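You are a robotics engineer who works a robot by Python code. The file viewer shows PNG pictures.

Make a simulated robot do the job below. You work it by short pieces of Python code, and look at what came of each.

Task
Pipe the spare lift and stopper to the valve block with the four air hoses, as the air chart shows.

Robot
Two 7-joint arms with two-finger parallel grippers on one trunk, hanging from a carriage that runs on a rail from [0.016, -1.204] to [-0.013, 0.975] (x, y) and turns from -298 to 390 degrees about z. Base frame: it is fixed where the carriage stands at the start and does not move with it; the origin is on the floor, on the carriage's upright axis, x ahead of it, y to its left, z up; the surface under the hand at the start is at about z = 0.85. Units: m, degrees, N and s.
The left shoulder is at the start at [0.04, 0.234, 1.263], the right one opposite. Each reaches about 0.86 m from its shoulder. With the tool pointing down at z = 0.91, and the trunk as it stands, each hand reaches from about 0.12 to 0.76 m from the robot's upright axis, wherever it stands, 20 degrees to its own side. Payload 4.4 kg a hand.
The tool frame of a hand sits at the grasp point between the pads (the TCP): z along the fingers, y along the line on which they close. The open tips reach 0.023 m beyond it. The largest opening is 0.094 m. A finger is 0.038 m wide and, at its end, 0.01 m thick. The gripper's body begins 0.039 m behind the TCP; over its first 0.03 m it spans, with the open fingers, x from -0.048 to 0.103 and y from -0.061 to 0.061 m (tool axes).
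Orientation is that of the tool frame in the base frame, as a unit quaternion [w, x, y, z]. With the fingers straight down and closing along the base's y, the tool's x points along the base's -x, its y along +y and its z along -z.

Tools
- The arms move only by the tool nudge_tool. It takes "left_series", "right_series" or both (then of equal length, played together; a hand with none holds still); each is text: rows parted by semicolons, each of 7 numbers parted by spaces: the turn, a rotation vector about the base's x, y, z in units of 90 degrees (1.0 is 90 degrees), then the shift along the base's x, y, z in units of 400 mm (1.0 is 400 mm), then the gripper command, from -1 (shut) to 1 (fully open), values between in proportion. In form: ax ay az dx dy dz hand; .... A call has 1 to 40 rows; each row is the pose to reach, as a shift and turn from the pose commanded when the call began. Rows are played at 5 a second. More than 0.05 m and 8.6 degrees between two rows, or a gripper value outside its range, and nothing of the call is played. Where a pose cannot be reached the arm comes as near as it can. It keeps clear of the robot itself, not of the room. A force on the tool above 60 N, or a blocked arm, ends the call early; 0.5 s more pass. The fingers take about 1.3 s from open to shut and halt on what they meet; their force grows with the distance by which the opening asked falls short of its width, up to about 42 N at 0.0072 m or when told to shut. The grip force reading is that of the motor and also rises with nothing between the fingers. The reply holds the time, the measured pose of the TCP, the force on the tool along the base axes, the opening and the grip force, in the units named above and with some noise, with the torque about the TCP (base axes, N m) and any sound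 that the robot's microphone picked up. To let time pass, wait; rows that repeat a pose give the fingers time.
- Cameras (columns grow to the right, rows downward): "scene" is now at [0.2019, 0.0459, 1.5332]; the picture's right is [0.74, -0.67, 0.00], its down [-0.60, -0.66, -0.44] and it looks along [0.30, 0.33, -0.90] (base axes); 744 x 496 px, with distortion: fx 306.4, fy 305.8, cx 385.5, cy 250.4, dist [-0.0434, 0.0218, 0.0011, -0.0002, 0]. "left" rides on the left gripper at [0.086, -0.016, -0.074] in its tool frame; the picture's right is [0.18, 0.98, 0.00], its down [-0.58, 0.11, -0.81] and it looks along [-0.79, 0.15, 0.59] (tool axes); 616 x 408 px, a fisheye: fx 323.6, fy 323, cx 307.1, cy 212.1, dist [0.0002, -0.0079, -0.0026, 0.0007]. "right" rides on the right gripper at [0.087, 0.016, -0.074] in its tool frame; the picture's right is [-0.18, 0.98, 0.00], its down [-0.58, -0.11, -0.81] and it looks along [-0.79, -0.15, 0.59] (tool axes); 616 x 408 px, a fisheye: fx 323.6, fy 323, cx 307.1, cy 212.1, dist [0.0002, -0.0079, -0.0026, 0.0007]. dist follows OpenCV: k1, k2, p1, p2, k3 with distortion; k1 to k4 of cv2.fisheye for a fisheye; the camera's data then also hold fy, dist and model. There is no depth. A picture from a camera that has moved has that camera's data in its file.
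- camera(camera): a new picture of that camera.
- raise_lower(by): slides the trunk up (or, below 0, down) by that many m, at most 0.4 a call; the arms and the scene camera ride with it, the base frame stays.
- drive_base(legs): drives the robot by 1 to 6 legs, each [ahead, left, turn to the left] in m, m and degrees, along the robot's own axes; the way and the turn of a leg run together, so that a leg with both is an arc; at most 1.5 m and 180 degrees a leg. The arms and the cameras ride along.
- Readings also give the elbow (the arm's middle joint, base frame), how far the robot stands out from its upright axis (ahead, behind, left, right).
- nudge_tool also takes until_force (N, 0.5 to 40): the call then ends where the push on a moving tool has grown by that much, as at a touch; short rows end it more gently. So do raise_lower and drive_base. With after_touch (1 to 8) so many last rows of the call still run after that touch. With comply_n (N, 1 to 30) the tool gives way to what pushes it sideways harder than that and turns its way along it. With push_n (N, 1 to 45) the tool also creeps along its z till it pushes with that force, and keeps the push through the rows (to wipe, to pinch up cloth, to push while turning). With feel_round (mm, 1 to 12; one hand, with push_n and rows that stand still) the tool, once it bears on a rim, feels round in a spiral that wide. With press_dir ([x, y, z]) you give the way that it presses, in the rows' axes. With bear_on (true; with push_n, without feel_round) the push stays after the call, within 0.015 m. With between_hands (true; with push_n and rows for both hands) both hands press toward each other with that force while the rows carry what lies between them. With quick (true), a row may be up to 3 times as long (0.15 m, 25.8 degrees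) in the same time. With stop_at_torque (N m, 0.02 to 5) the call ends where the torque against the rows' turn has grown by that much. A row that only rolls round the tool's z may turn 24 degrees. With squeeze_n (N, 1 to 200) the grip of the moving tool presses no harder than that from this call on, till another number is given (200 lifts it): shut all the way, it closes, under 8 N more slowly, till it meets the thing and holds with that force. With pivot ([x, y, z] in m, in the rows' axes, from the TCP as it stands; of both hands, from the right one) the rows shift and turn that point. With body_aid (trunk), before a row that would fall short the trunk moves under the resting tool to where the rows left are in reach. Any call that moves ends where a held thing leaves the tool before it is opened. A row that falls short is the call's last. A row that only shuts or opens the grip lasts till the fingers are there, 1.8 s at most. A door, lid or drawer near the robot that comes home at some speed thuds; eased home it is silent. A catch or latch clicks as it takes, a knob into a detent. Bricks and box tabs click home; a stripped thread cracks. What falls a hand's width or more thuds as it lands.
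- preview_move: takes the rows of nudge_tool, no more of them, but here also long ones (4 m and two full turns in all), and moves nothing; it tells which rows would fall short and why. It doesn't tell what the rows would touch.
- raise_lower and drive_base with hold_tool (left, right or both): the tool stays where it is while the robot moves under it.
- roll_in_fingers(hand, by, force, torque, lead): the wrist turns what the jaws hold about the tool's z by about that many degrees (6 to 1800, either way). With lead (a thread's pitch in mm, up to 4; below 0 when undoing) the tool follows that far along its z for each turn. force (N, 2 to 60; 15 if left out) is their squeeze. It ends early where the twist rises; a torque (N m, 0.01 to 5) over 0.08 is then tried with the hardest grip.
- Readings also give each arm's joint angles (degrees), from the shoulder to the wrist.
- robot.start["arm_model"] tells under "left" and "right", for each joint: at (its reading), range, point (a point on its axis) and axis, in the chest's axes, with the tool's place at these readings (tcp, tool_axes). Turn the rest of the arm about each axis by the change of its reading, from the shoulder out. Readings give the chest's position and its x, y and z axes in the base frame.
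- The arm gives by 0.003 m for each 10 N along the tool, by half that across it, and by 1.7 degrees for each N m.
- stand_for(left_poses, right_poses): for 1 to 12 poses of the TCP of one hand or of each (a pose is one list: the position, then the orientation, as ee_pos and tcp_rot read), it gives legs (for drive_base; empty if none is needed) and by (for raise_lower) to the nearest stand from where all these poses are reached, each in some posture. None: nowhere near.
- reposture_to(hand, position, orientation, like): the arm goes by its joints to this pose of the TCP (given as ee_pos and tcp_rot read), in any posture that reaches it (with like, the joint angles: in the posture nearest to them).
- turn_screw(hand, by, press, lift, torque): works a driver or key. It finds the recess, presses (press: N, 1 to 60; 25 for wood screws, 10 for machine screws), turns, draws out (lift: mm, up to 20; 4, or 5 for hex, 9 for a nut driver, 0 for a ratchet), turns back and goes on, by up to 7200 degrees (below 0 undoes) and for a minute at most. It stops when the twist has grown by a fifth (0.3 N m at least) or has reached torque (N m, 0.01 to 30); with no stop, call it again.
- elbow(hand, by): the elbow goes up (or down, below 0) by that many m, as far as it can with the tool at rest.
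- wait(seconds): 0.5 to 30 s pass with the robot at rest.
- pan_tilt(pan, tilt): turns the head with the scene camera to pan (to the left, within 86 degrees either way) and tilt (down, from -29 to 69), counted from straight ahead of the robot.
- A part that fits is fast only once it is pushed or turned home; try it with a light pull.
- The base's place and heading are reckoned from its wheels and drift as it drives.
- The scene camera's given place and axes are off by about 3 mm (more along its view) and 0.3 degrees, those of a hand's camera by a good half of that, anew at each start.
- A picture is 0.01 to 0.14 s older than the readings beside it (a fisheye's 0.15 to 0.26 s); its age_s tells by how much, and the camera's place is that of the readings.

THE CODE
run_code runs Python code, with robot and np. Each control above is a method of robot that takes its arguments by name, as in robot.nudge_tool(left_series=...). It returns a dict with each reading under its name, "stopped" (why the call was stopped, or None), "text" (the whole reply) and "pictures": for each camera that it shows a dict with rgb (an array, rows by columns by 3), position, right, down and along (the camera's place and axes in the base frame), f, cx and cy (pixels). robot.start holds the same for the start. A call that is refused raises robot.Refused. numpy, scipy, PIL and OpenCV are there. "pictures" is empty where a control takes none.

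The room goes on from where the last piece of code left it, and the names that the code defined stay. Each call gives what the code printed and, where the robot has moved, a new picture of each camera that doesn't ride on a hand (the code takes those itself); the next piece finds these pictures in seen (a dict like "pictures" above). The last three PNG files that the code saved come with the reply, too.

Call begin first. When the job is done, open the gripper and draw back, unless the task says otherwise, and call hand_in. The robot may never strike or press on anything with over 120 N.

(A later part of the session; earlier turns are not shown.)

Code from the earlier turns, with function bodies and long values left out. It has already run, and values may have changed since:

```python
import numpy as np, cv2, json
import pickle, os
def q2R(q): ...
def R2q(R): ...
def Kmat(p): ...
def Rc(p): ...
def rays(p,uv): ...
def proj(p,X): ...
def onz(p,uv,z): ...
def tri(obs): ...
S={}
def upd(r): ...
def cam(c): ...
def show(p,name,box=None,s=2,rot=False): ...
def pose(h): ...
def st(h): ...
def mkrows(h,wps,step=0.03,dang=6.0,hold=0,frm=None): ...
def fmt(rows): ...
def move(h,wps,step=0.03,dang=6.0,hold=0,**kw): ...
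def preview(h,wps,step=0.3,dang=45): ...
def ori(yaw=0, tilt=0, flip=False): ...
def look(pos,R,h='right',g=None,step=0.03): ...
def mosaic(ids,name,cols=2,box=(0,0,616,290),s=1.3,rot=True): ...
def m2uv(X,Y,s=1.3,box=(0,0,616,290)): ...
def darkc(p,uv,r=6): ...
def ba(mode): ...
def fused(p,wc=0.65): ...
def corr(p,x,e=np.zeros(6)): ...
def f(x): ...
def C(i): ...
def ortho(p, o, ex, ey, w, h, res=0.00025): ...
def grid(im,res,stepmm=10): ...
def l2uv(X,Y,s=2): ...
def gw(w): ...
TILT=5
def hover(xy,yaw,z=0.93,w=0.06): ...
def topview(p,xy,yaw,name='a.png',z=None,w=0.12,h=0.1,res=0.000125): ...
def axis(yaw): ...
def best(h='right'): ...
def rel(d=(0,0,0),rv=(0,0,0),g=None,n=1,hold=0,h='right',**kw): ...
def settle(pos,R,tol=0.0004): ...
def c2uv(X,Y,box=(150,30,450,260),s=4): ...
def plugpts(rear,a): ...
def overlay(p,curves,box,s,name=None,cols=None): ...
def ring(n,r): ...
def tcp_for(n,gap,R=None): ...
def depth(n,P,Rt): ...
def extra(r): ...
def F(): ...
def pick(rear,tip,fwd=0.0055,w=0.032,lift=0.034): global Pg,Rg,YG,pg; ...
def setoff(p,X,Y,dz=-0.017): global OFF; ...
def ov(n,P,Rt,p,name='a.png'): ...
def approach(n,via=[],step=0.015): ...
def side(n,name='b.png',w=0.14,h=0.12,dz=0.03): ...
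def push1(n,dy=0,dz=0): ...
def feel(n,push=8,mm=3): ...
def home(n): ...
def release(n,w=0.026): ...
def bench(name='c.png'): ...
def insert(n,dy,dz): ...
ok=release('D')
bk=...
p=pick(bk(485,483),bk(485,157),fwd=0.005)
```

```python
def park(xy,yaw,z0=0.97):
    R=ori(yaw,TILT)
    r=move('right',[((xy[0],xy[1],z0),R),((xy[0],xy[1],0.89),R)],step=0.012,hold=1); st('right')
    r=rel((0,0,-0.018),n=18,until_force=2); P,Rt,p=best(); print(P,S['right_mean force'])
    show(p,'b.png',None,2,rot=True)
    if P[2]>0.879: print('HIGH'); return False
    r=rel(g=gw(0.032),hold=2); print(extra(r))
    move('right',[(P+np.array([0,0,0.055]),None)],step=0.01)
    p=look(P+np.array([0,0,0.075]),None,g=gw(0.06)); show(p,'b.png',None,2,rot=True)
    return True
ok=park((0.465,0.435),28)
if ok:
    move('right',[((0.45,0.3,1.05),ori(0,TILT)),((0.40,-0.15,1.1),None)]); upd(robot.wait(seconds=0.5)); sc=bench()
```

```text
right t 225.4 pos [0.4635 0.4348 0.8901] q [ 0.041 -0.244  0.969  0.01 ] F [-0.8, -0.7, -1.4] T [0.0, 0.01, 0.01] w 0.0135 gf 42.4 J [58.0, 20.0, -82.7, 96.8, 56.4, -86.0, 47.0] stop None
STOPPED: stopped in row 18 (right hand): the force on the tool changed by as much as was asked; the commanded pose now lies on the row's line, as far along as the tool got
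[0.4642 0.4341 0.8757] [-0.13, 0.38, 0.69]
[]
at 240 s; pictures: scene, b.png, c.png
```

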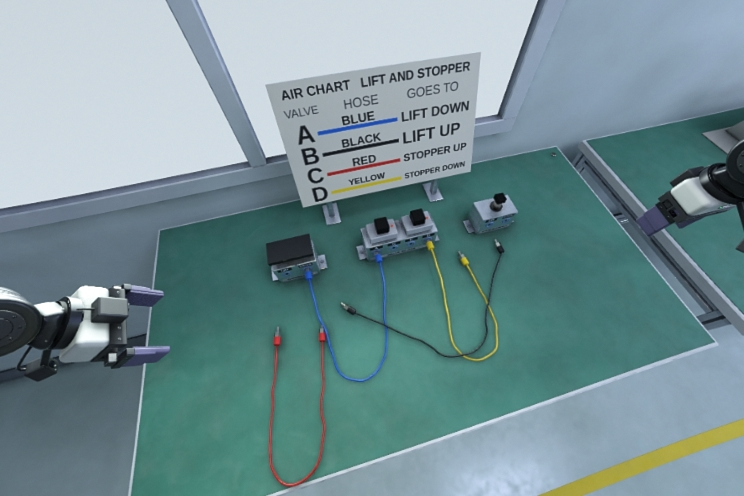

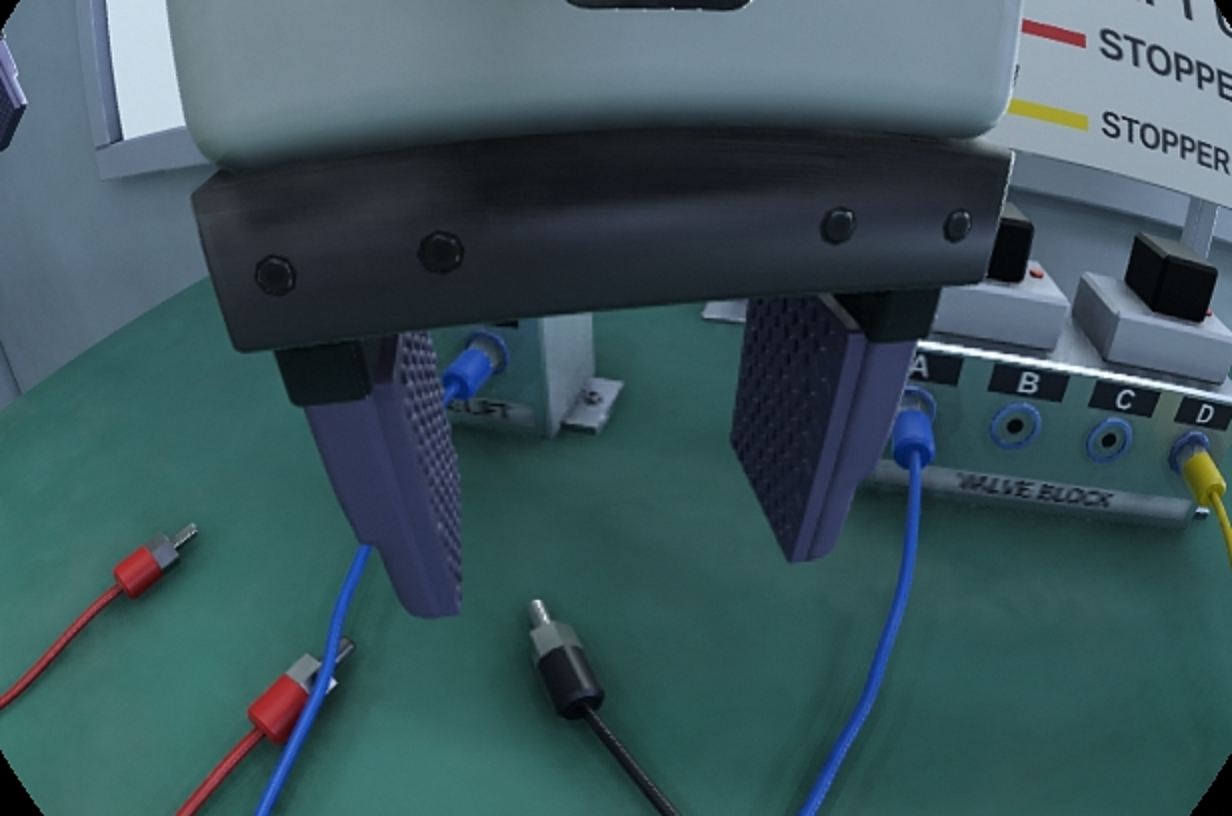

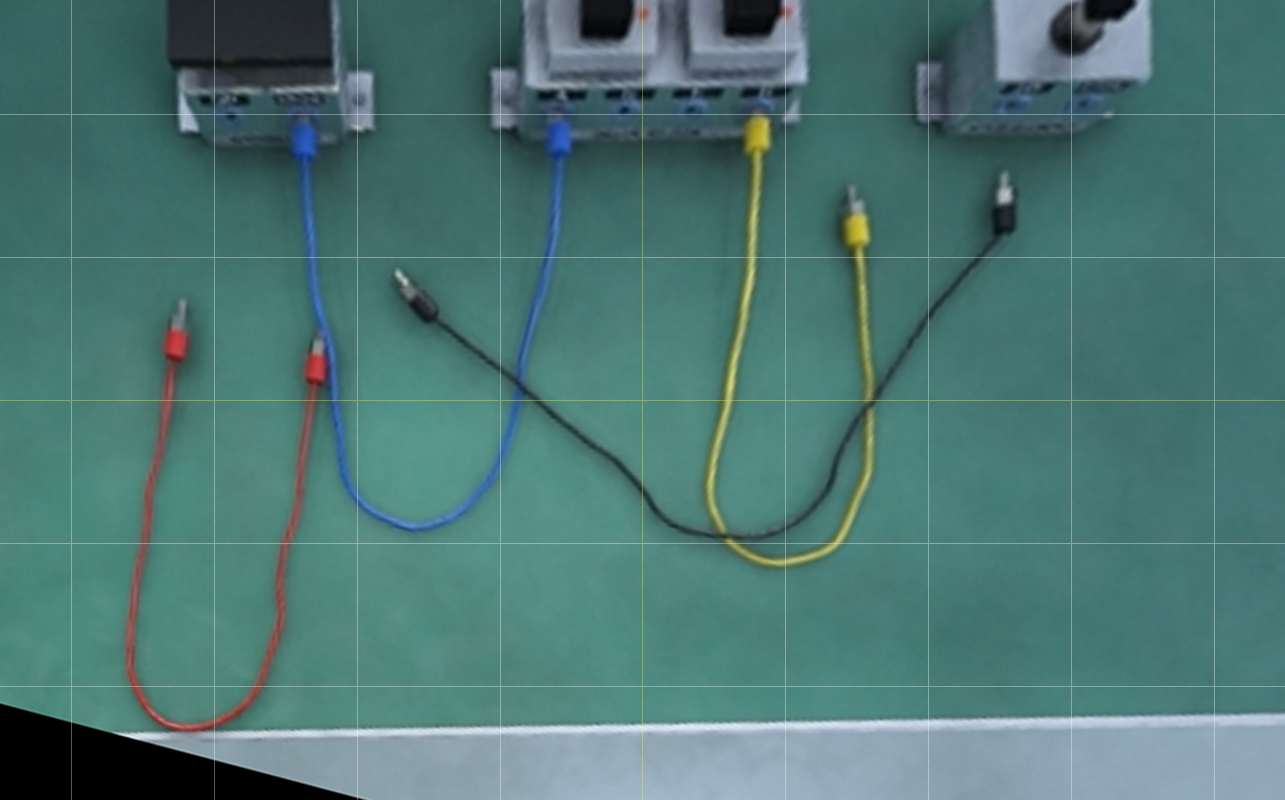

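```python
move('right',[((0.48,0.0,1.03),ori(0,TILT))])
p=hover((0.53,0.046),0); show(p,'b.png',None,2,rot=True)
bk=topview(p,(0.53,0.046),0)
```

```text
right t 243.5 pos [0.5284 0.0436 0.929 ] q [0.044 0.    0.999 0.   ] F [0.5, 0.6, 0.3] T [0.04, -0.01, -0.01] w 0.0603 gf 0.1 J [54.5, 58.7, -67.1, 90.1, 69.6, -77.6, 29.5] stop None
at 243 s; pictures: scene, b.png, a.png
```

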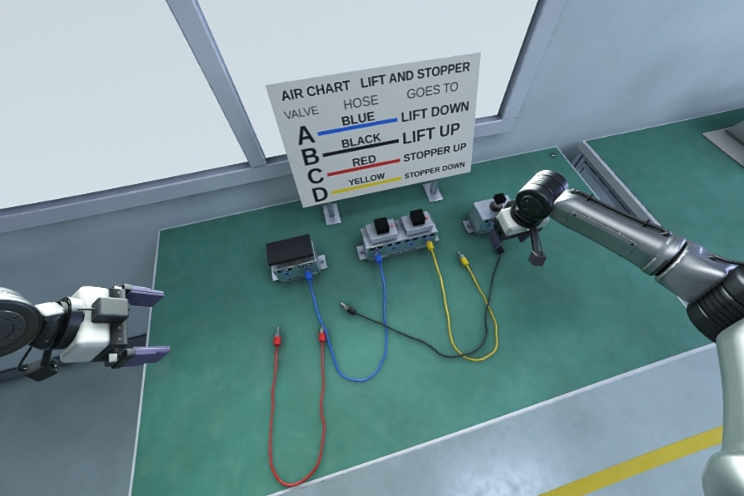

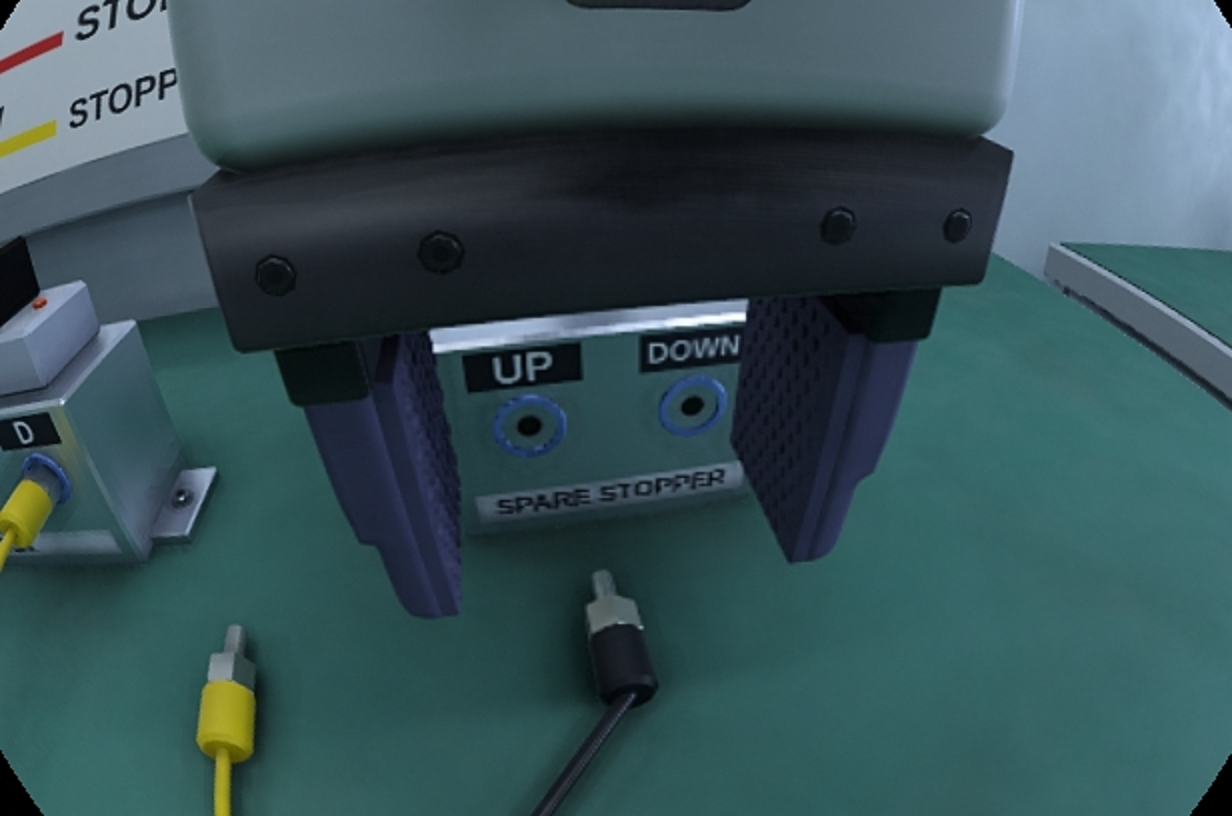

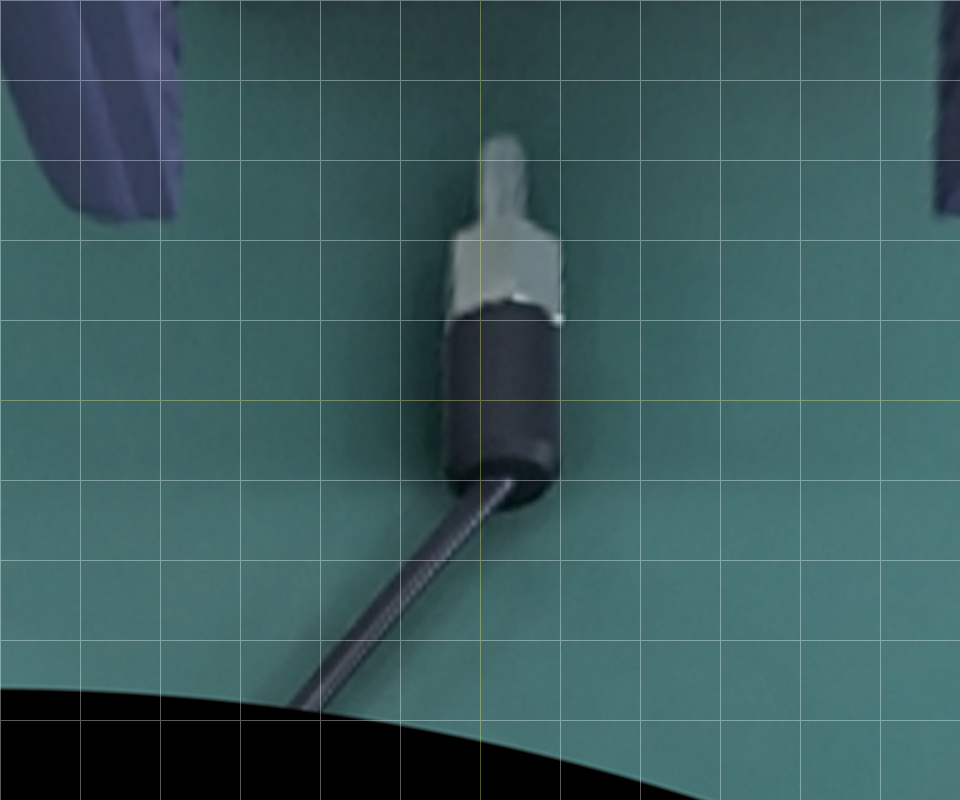

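```python
p=pick(bk(502,480),bk(503,153),fwd=0.0065,w=0.056)
if p is not None: overlay(p,[],(230,110,400,260),6,'a.png')
```

```text
yaw -0.2 len 40.9 [0.52   0.0432 0.8577]
err mm [ 0.  -0.7  1.1] deg [ 0.05 -0.18  0.07]
 -> mm [-0.1  0.2  0. ] [-0.01 -0.13  0.18]
STOPPED: stopped in row 15 (right hand): the force on the tool changed by as much as was asked; the commanded pose now lies on the row's line, as far along as the tool got
touch [0.5133 0.0441 0.8741] [-0.206   0.8269 -9.8644] [-0.29, 0.34, 0.3]
right t 254.5 pos [0.5136 0.0428 0.8741] q [0.042 0.002 0.999 0.   ] F [0.0, -0.6, 0.1] T [-0.01, 0.01, 0.0] w 0.013 gf 42.1 J [51.0, 58.3, -70.5, 88.6, 67.9, -71.2, 30.4] stop None
right t 256.2 pos [0.5137 0.0436 0.9085] q [ 0.042  0.003  0.999 -0.001] F [0.4, 0.4, -0.1] T [-0.02, -0.04, -0.01] w 0.013 gf 41.7 J [53.1, 60.1, -69.1, 91.8, 69.3, -74.8, 31.0] stop None
at 256 s; pictures: scene, a.png
```

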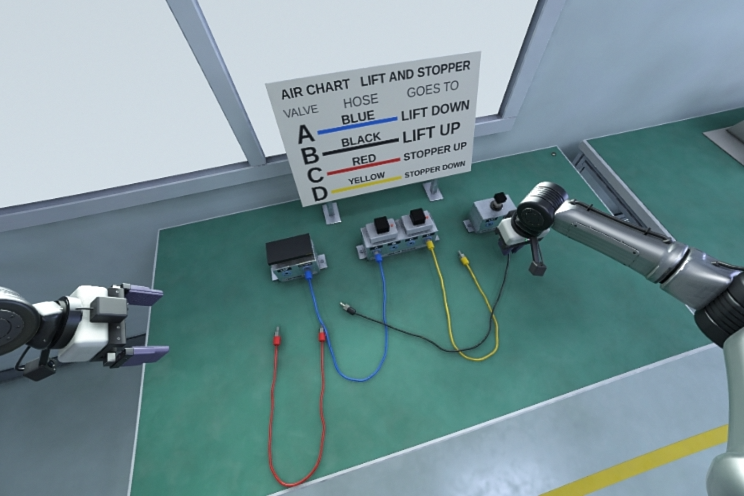

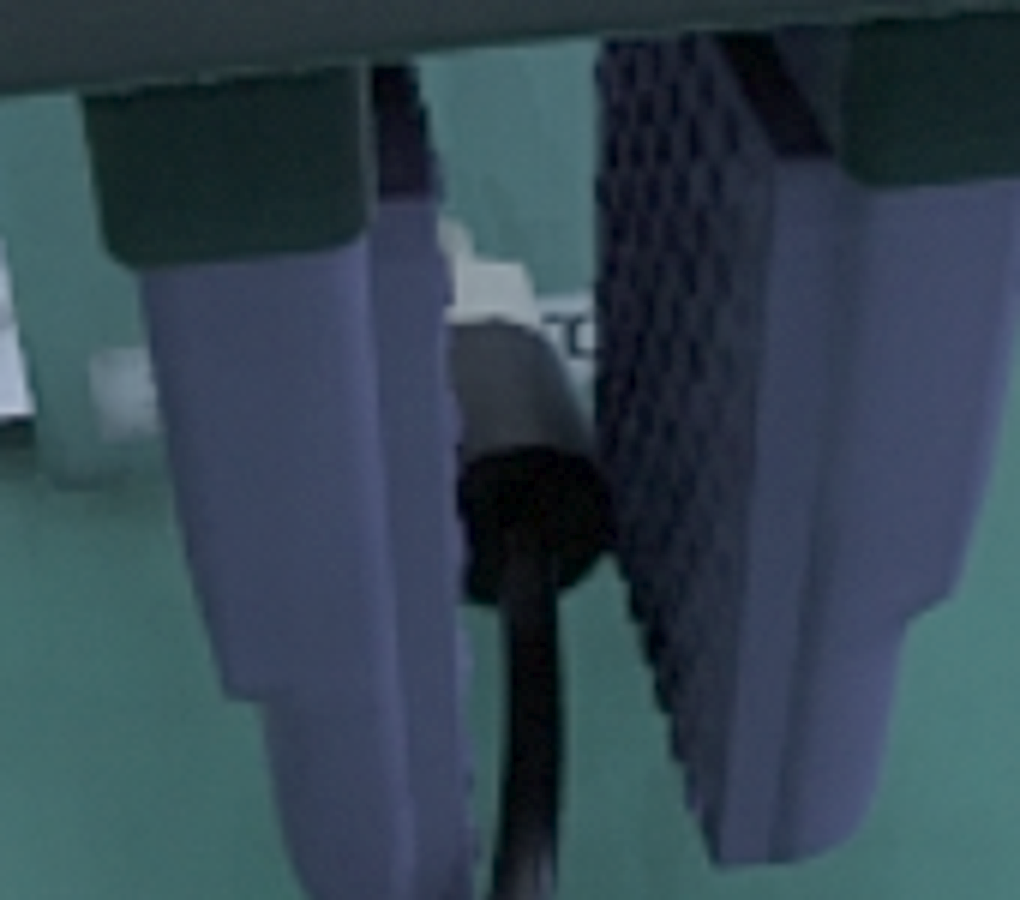

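```python
setoff(p,520,526,-0.0172)
move('right',[((0.505,0.075,0.888),ori(-8,TILT))],step=0.01,hold=1)
r=rel((0,0,-0.018),n=18,until_force=2); P,Rt,p=best(); print(P,S['right_mean force'])
rel((0,0,0.0005),hold=1)
rel(g=gw(0.021),hold=2); P,Rt,p=best(); st('right'); overlay(p,[],(230,110,400,260),6,'b.png')
rel(axis(-8)*0.005,n=2,hold=1); P,Rt,p=best(); print(P,S['right_mean force']); overlay(p,[],(230,110,400,260),6,'a.png')
```

```text
rear in hand mm [ 11.3262   0.1769 -17.2   ]
STOPPED: stopped in row 15 (right hand): the force on the tool changed by as much as was asked; the commanded pose now lies on the row's line, as far along as the tool got
[0.5049 0.0739 0.8743] [0.08, 0.49, 0.38]
right t 263.7 pos [0.5053 0.0733 0.8757] q [ 0.045  0.069  0.997 -0.001] F [-1.0, 0.7, 0.3] T [0.01, 0.02, -0.02] w 0.021 gf 0.0 J [49.7, 57.1, -69.6, 93.2, 64.6, -73.2, 43.6] stop None
[0.5098 0.0723 0.8755] [0.15, -0.28, 0.19]
at 265 s; pictures: scene, b.png, a.png
```

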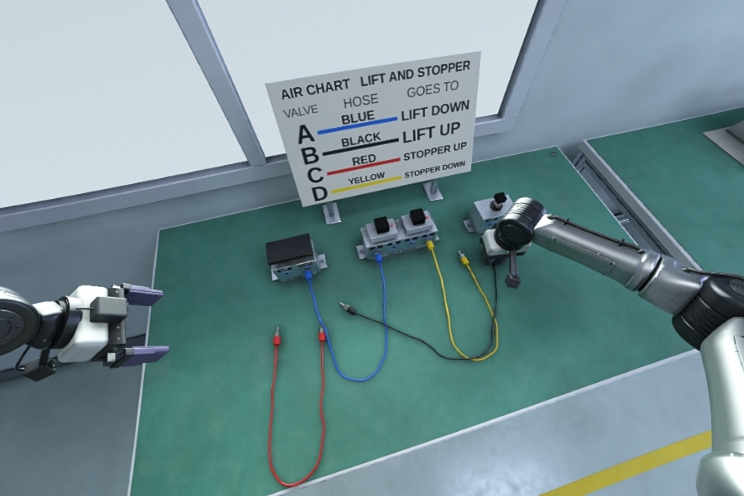

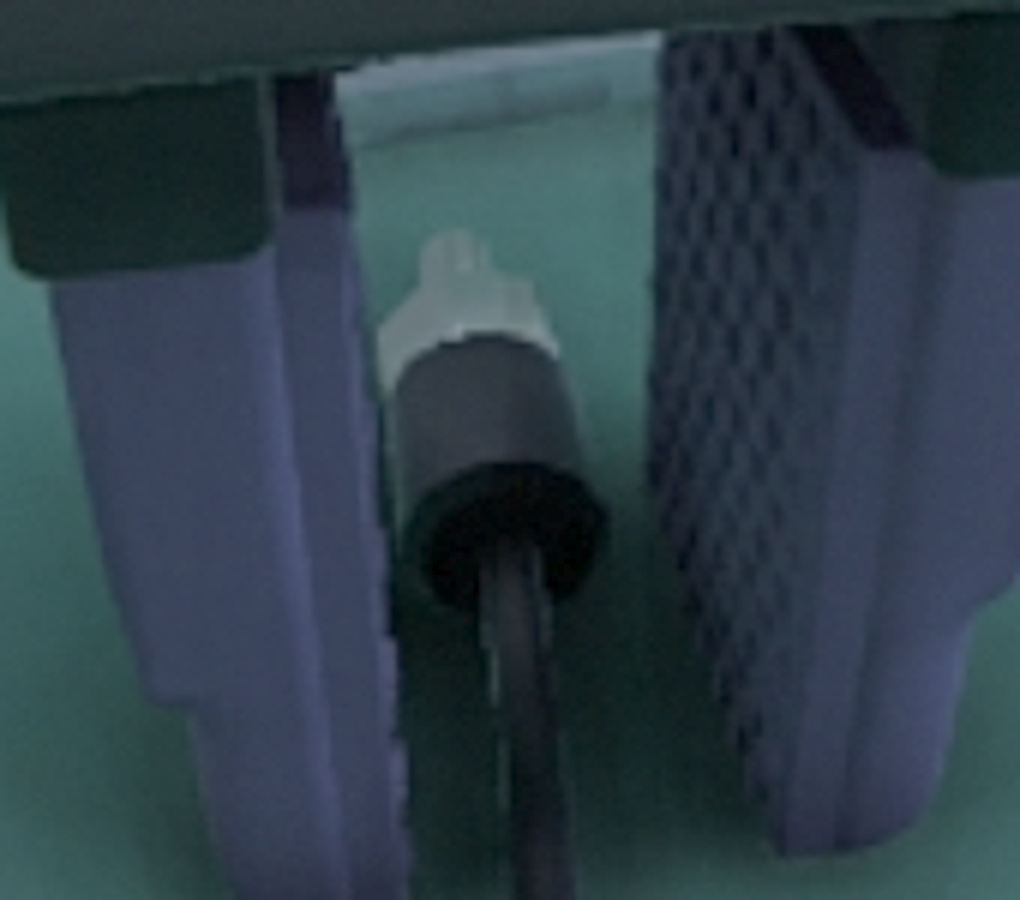

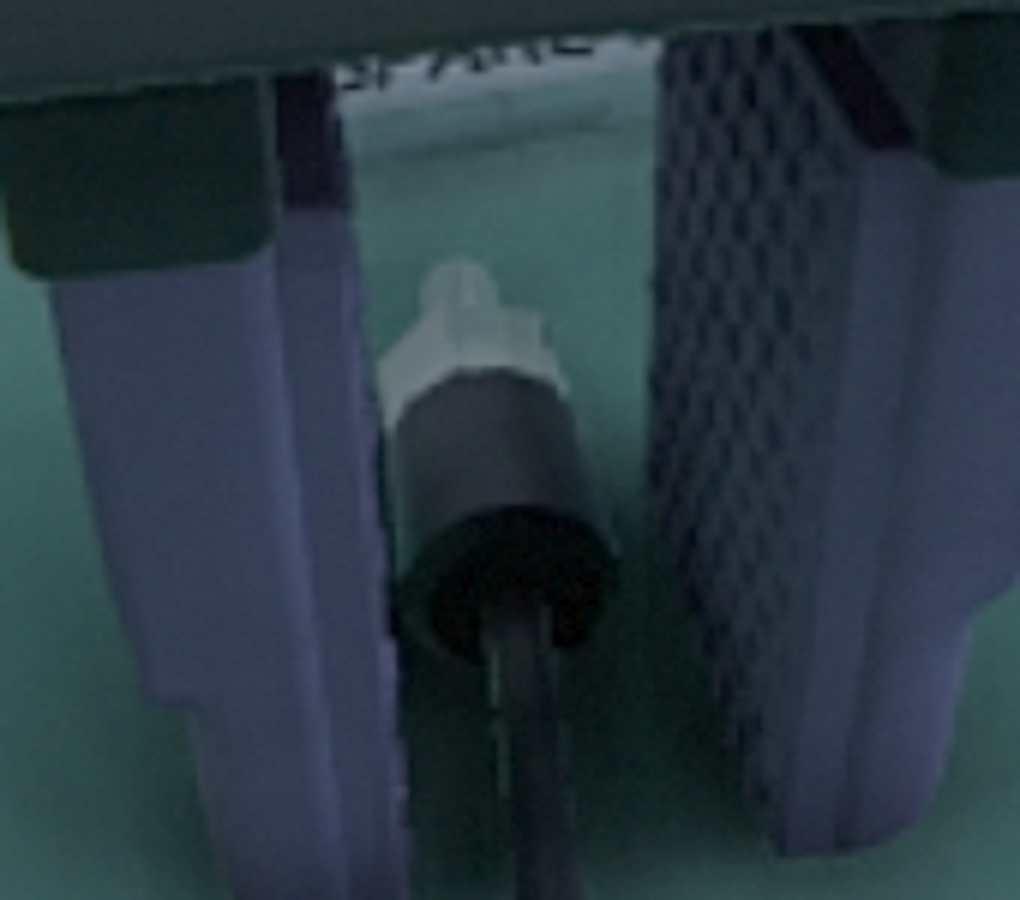

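```python
rel(np.array([0,0.001,-0.0007])-axis(-8)*0.0007,hold=1)
rel(g=-1,hold=1); P,Rt,p=best(); st('right'); print(P)
rel((0,0,0.034),n=4,hold=1); P,Rt,p=best(); st('right'); overlay(p,[],(230,110,400,260),6,'a.png')
```

```text
right t 266.9 pos [0.5101 0.074  0.875 ] q [ 0.045  0.069  0.997 -0.001] F [-0.2, -0.1, -0.5] T [-0.02, 0.04, 0.0] w 0.0133 gf 41.9 J [49.9, 56.5, -69.5, 92.2, 64.6, -73.2, 43.1] stop None
[0.5098 0.075  0.8746]
right t 268.6 pos [0.5104 0.0748 0.9068] q [ 0.045  0.069  0.997 -0.001] F [-0.3, -0.1, -0.8] T [0.01, 0.0, 0.01] w 0.0133 gf 41.9 J [51.9, 58.1, -68.1, 95.3, 66.2, -76.8, 43.7] stop None
at 269 s; pictures: scene, a.png
```

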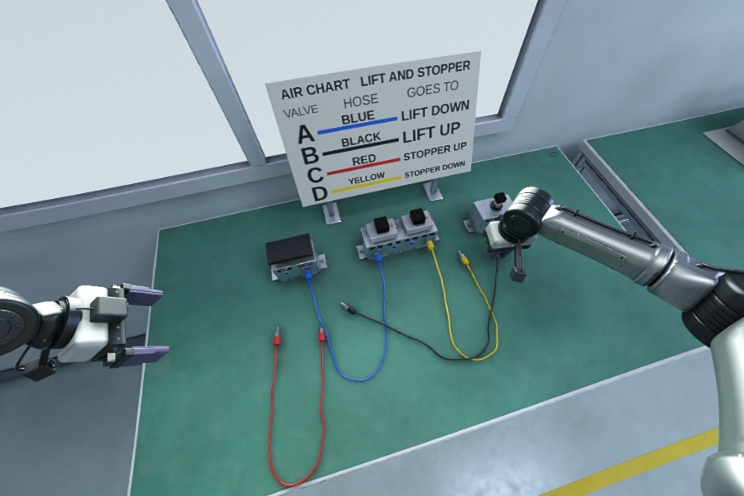

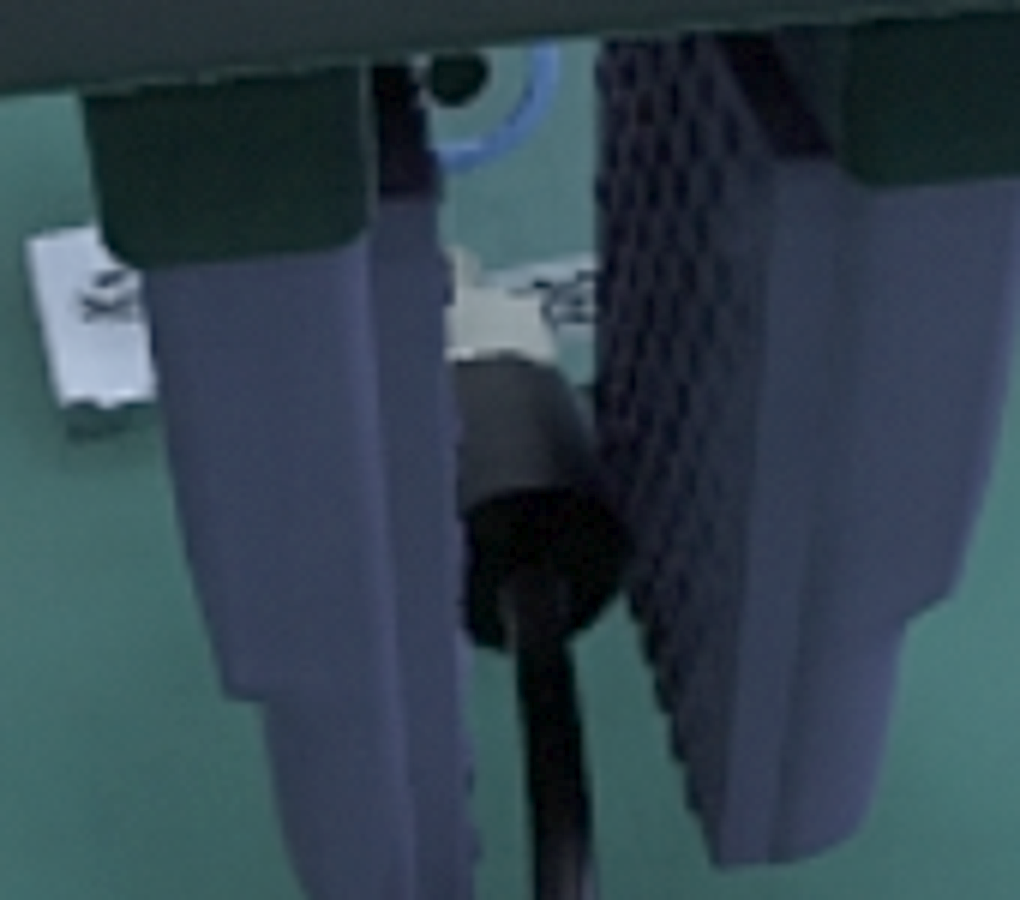

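```python
setoff(p,534,568,-0.0176)
move('right',[((0.50,0.09,0.965),ori(-5,TILT)),((0.505,0.315,0.965),ori(0,TILT))],step=0.015,hold=1)
P,Rt,p=approach('B'); sc=bench()
```

```text
rear in hand mm [  7.1363  -0.0534 -17.6   ]
err mm [-0.1 -1.6  0.8] deg [ 0.31  0.15 -0.26]
 -> mm [-0.9 -0.5  0.6] [-0.13 -0.02  0.27]
right t 278.3 pos [0.5347 0.3158 0.9093] q [ 0.043 -0.004  0.999  0.001] F [-0.2, -0.5, -0.2] T [-0.01, 0.03, 0.0] w 0.0133 gf 41.7 J [57.5, 30.6, -73.2, 92.5, 58.2, -87.3, 57.4] stop None
[-3.1  0.3 -0.7]
at 278 s; pictures: scene, a.png, c.png
```

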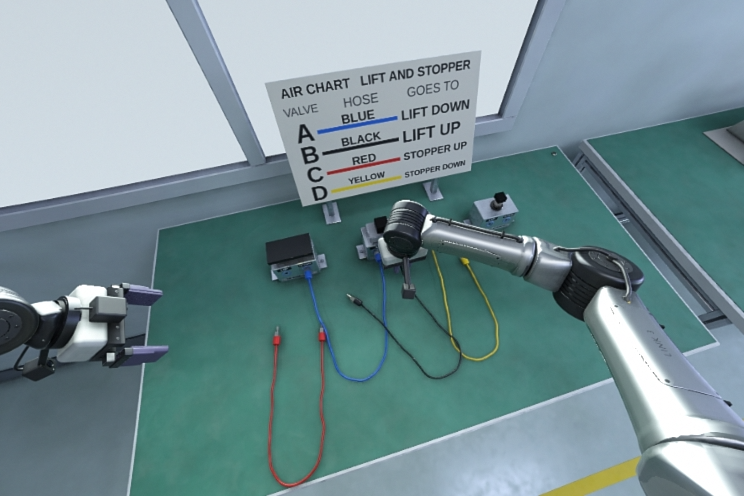

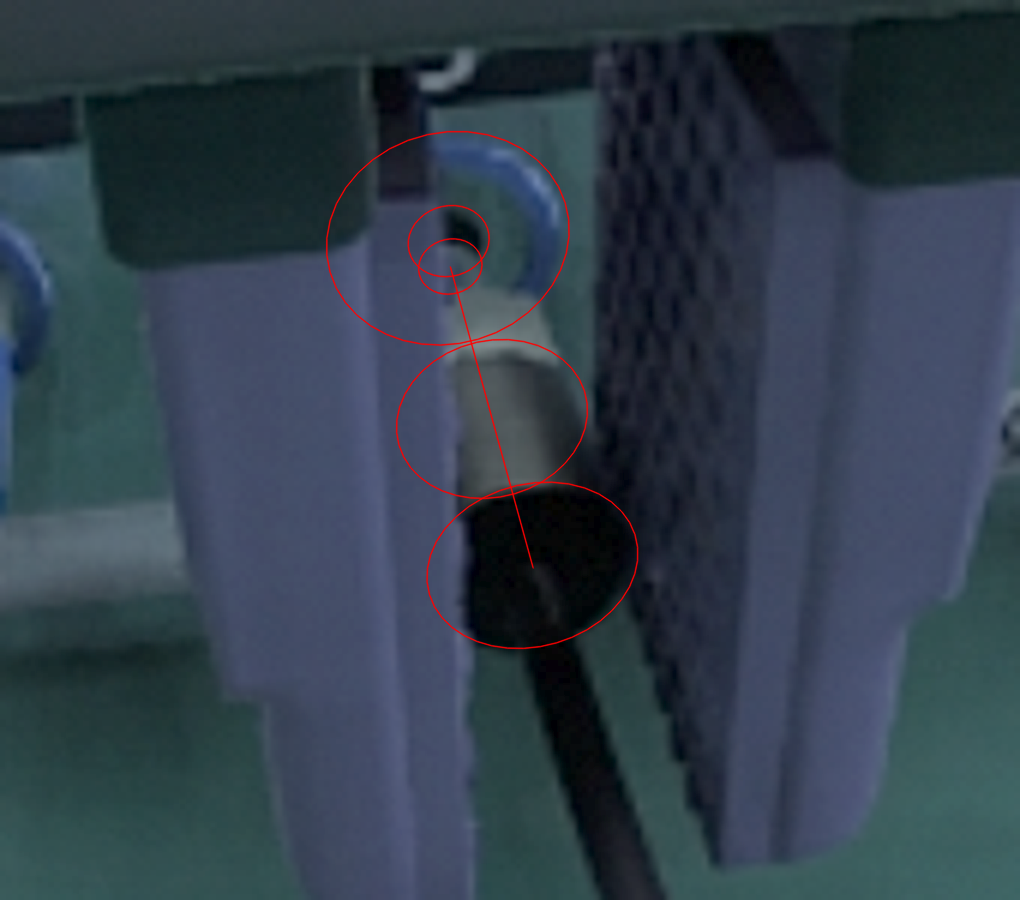

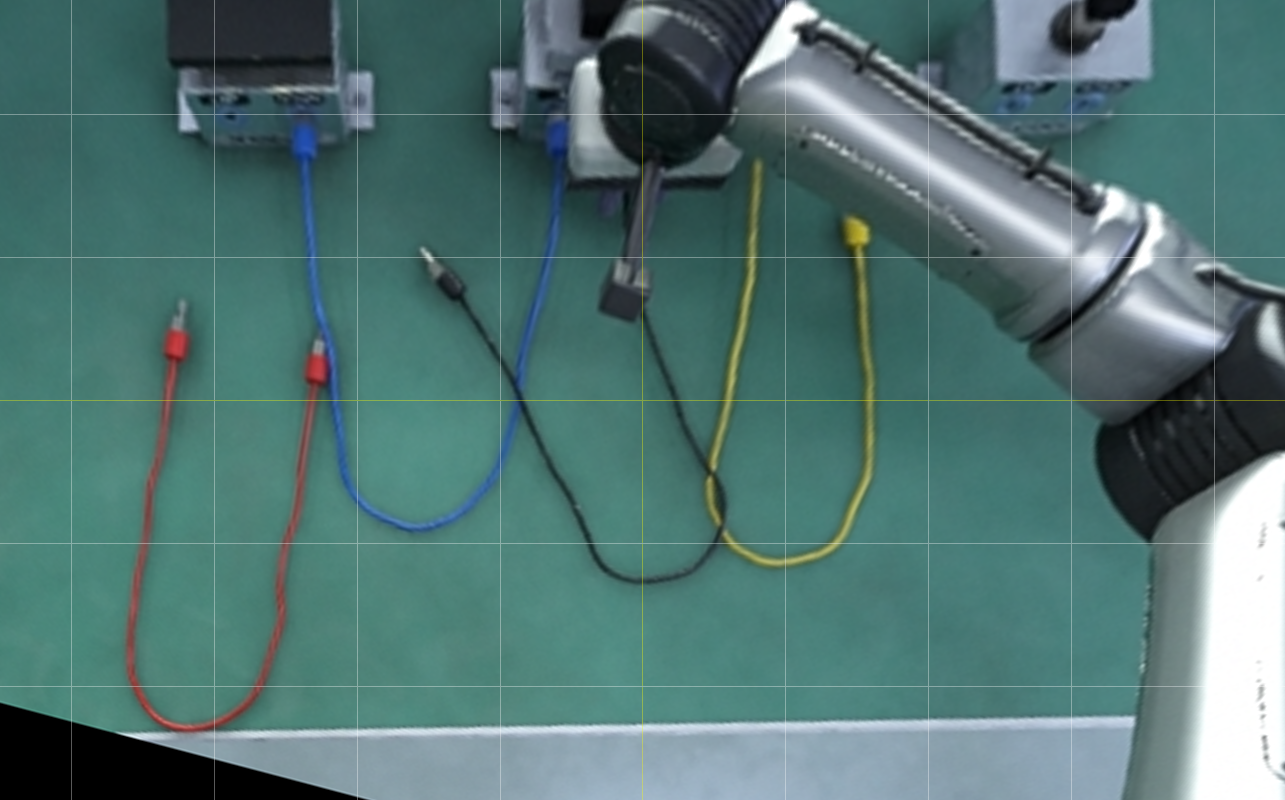

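```python
ok=insert('B',-0.0003,0.0007); print(ok)
if ok:
    os.replace('a.png','b.png'); ok=release('B',w=0.024); print(ok)
```

```text
STOPPED: stopped in row 24 (right hand): the force on the tool changed by as much as was asked; the commanded pose now lies on the row's line, as far along as the tool got
right t 284.1 pos [0.5481 0.3149 0.9088] q [ 0.04  -0.004  0.999  0.   ] F [-3.0, -1.5, -0.8] T [-0.01, 0.05, -0.02] w 0.0133 gf 42.4 J [58.9, 29.5, -74.0, 89.0, 59.4, -86.4, 55.8] stop stopped in row 24 (right hand): the force on the tool changed by as much as was asked; the commanded pose now lies on the row's line, as far along as the tool got
[ 9.6 -0.7 -1. ] [-2.72, -0.12, 0.02] 
['heard: snap']
right t 290.2 pos [0.5539 0.3153 0.9097] q [ 0.044 -0.008  0.999 -0.001] F [-16.6, -1.2, 2.6] T [-0.01, 0.18, -0.04] w 0.0133 gf 42.0 J [59.2, 29.0, -73.9, 87.7, 59.1, -85.9, 54.5] stop None
[15.2 -0.7  0. ] [-16.08, -1.11, 2.89]
True
[15.1  0.4  0.6] [-7.48, -0.53, 2.15] []
[15.  -0.3  0.2] [4.1, -0.67, -1.8] []
neutral [ 0.8  -0.4  -2.73]
right t 296.5 pos [0.5526 0.3157 0.9093] q [ 0.05  -0.006  0.999  0.001] F [0.4, -0.3, 0.0] T [-0.03, 0.0, 0.0] w 0.0243 gf 0.1 J [58.8, 29.3, -73.8, 88.6, 58.5, -85.8, 55.1] stop None
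[]
True
at 300 s; pictures: scene, b.png, a.png
```

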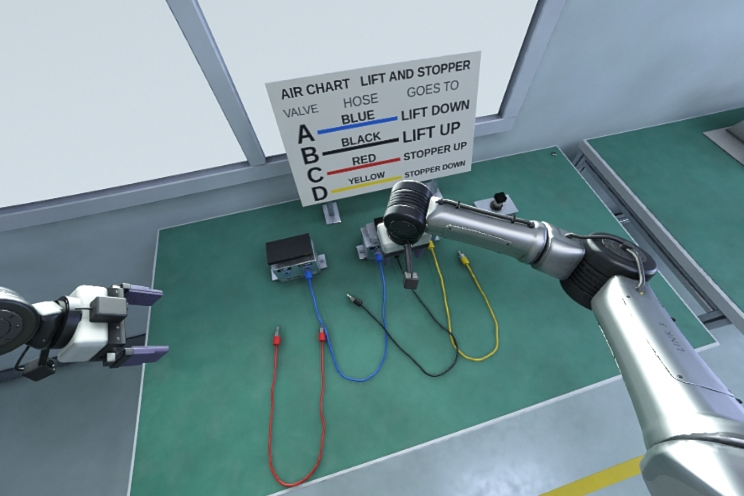

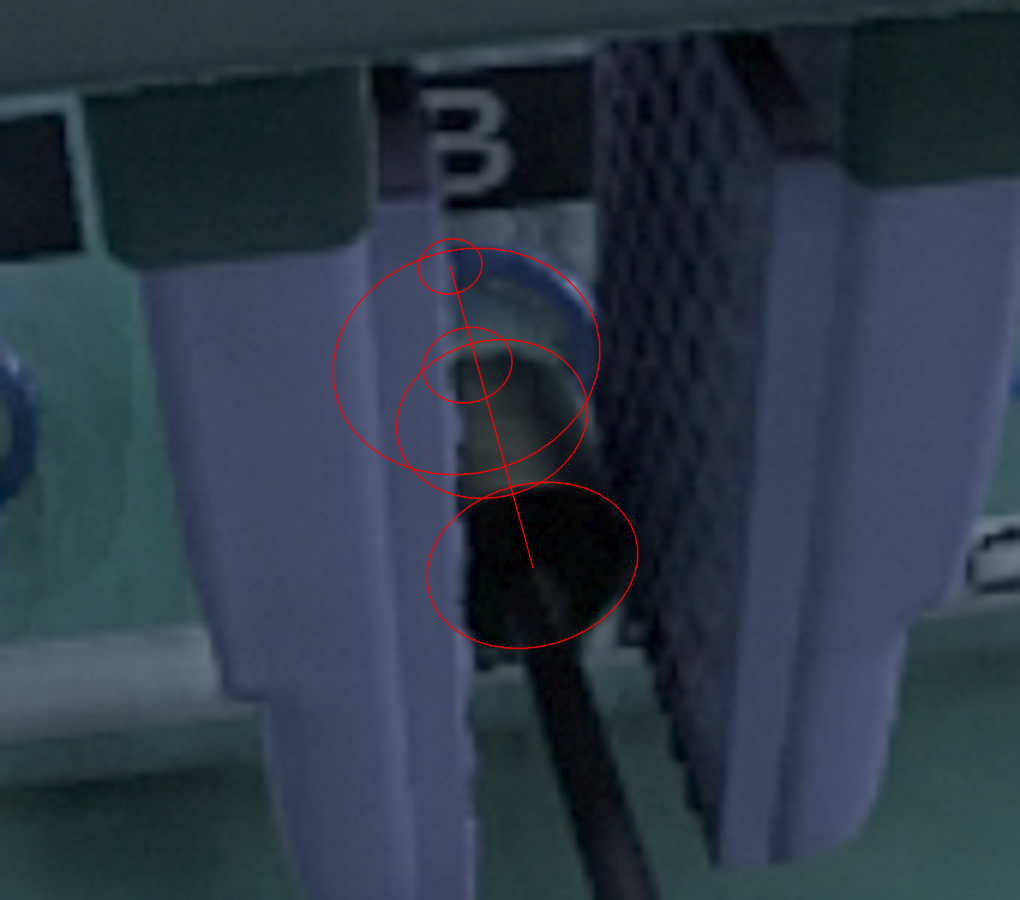

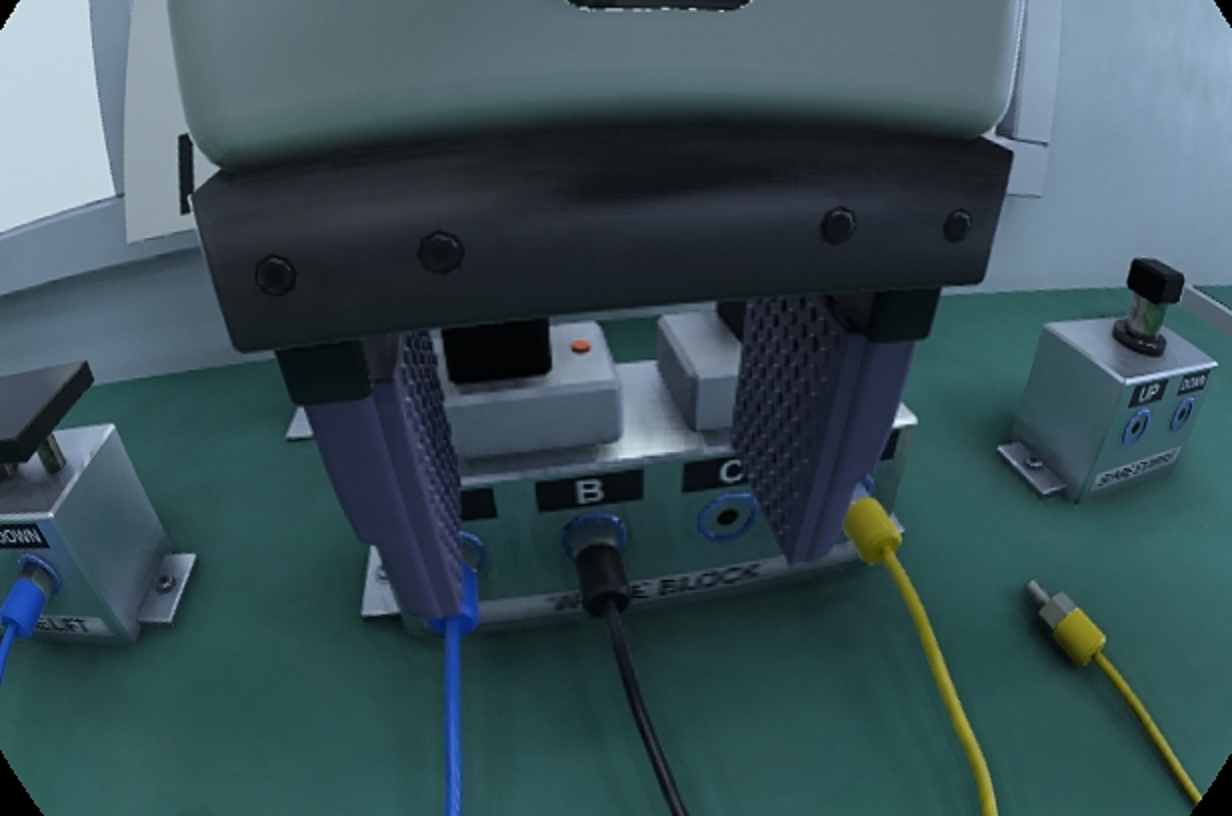

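```python
move('right',[((0.51,0.17,0.97),ori(5,TILT))])
p=hover((0.52,0.151),5); show(p,'b.png',None,2,rot=True)
bk=topview(p,(0.52,0.151),5)
```

```text
right t 302.5 pos [0.5188 0.1514 0.9281] q [ 0.044 -0.042  0.998  0.003] F [-0.1, -0.1, -0.3] T [-0.01, -0.02, 0.01] w 0.0603 gf 0.0 J [55.6, 51.3, -69.1, 98.8, 65.2, -82.6, 39.9] stop None
at 303 s; pictures: scene, b.png, a.png
```

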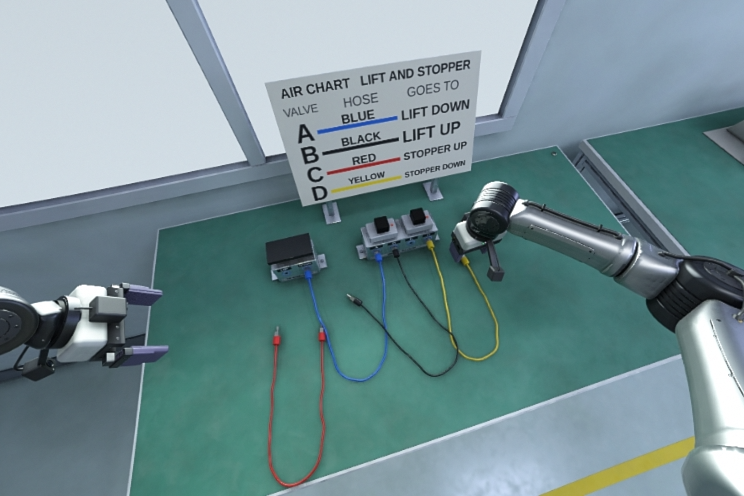

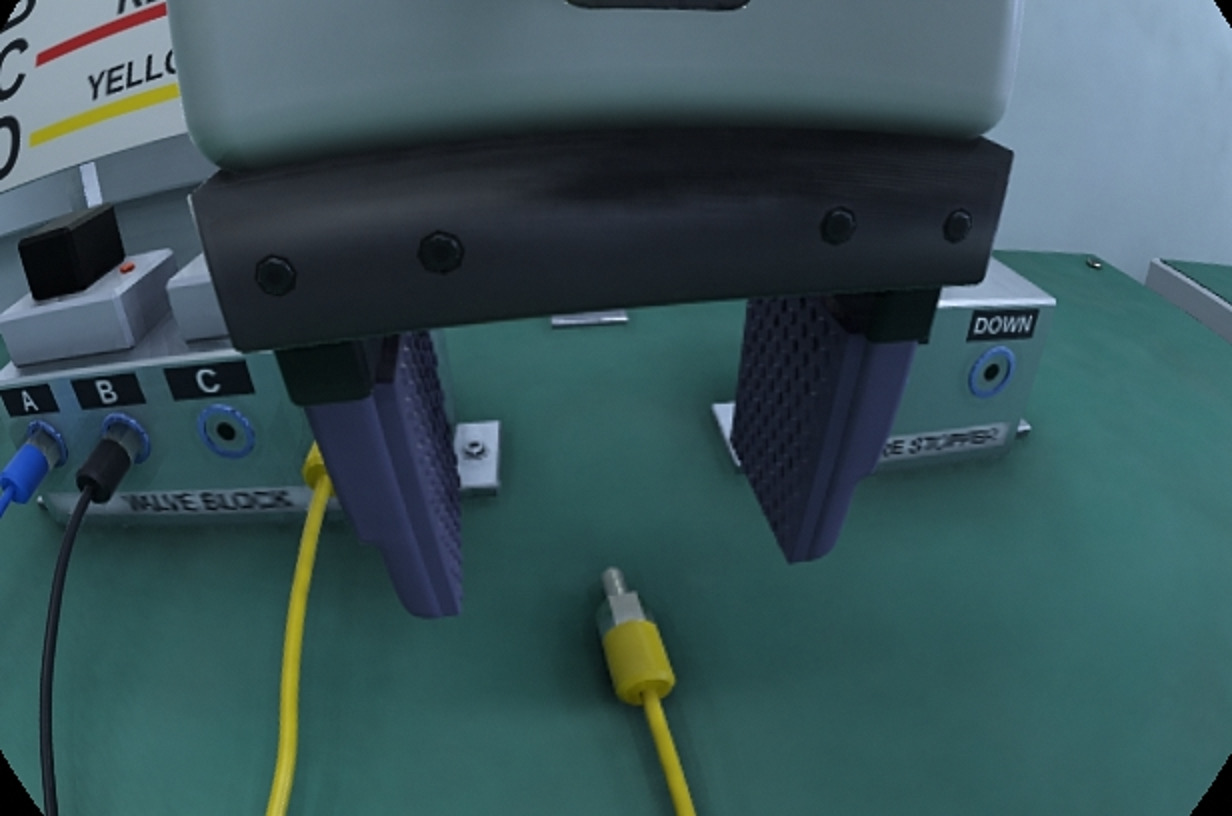

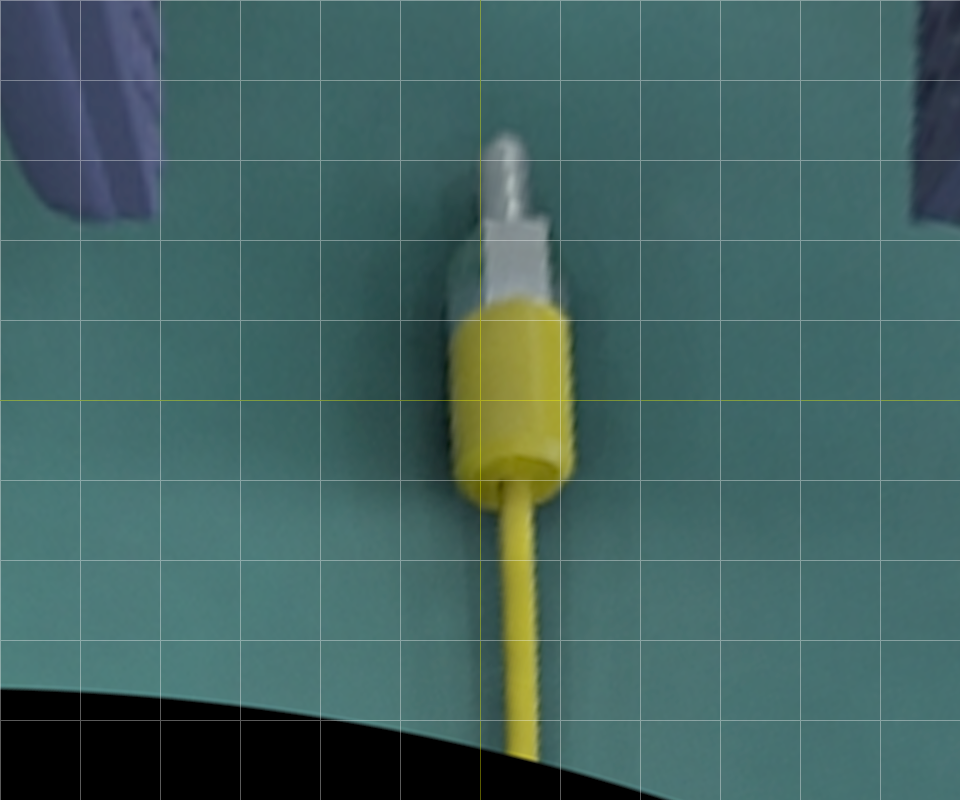

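```python
p=pick(bk(515,479),bk(504,152),fwd=0.006)
```

```text
yaw 6.9 len 40.9 [0.5105 0.1458 0.8577]
err mm [ 0.4 -0.6  0.8] deg [ 0.08 -0.09 -0.26]
 -> mm [0.  1.5 0.7] [ 0.15 -0.11 -0.21]
STOPPED: stopped in row 14 (right hand): the force on the tool changed by as much as was asked; the commanded pose now lies on the row's line, as far along as the tool got
touch [0.5055 0.1453 0.8746] [ 0.8684  0.1974 -9.4252] [-0.37, 0.23, 0.19]
right t 313.3 pos [0.5048 0.1454 0.874 ] q [ 0.043 -0.063  0.997  0.001] F [0.0, -0.1, -0.3] T [0.0, 0.0, 0.0] w 0.0135 gf 42.4 J [50.9, 51.3, -71.5, 96.4, 61.8, -76.0, 36.9] stop None
right t 315.1 pos [0.5036 0.1443 0.9093] q [ 0.043 -0.063  0.997  0.001] F [0.1, 0.4, 0.1] T [0.0, 0.01, 0.0] w 0.0135 gf 42.0 J [53.1, 52.8, -69.9, 99.8, 63.9, -79.8, 37.7] stop None
at 315 s; pictures: scene, a.png
```

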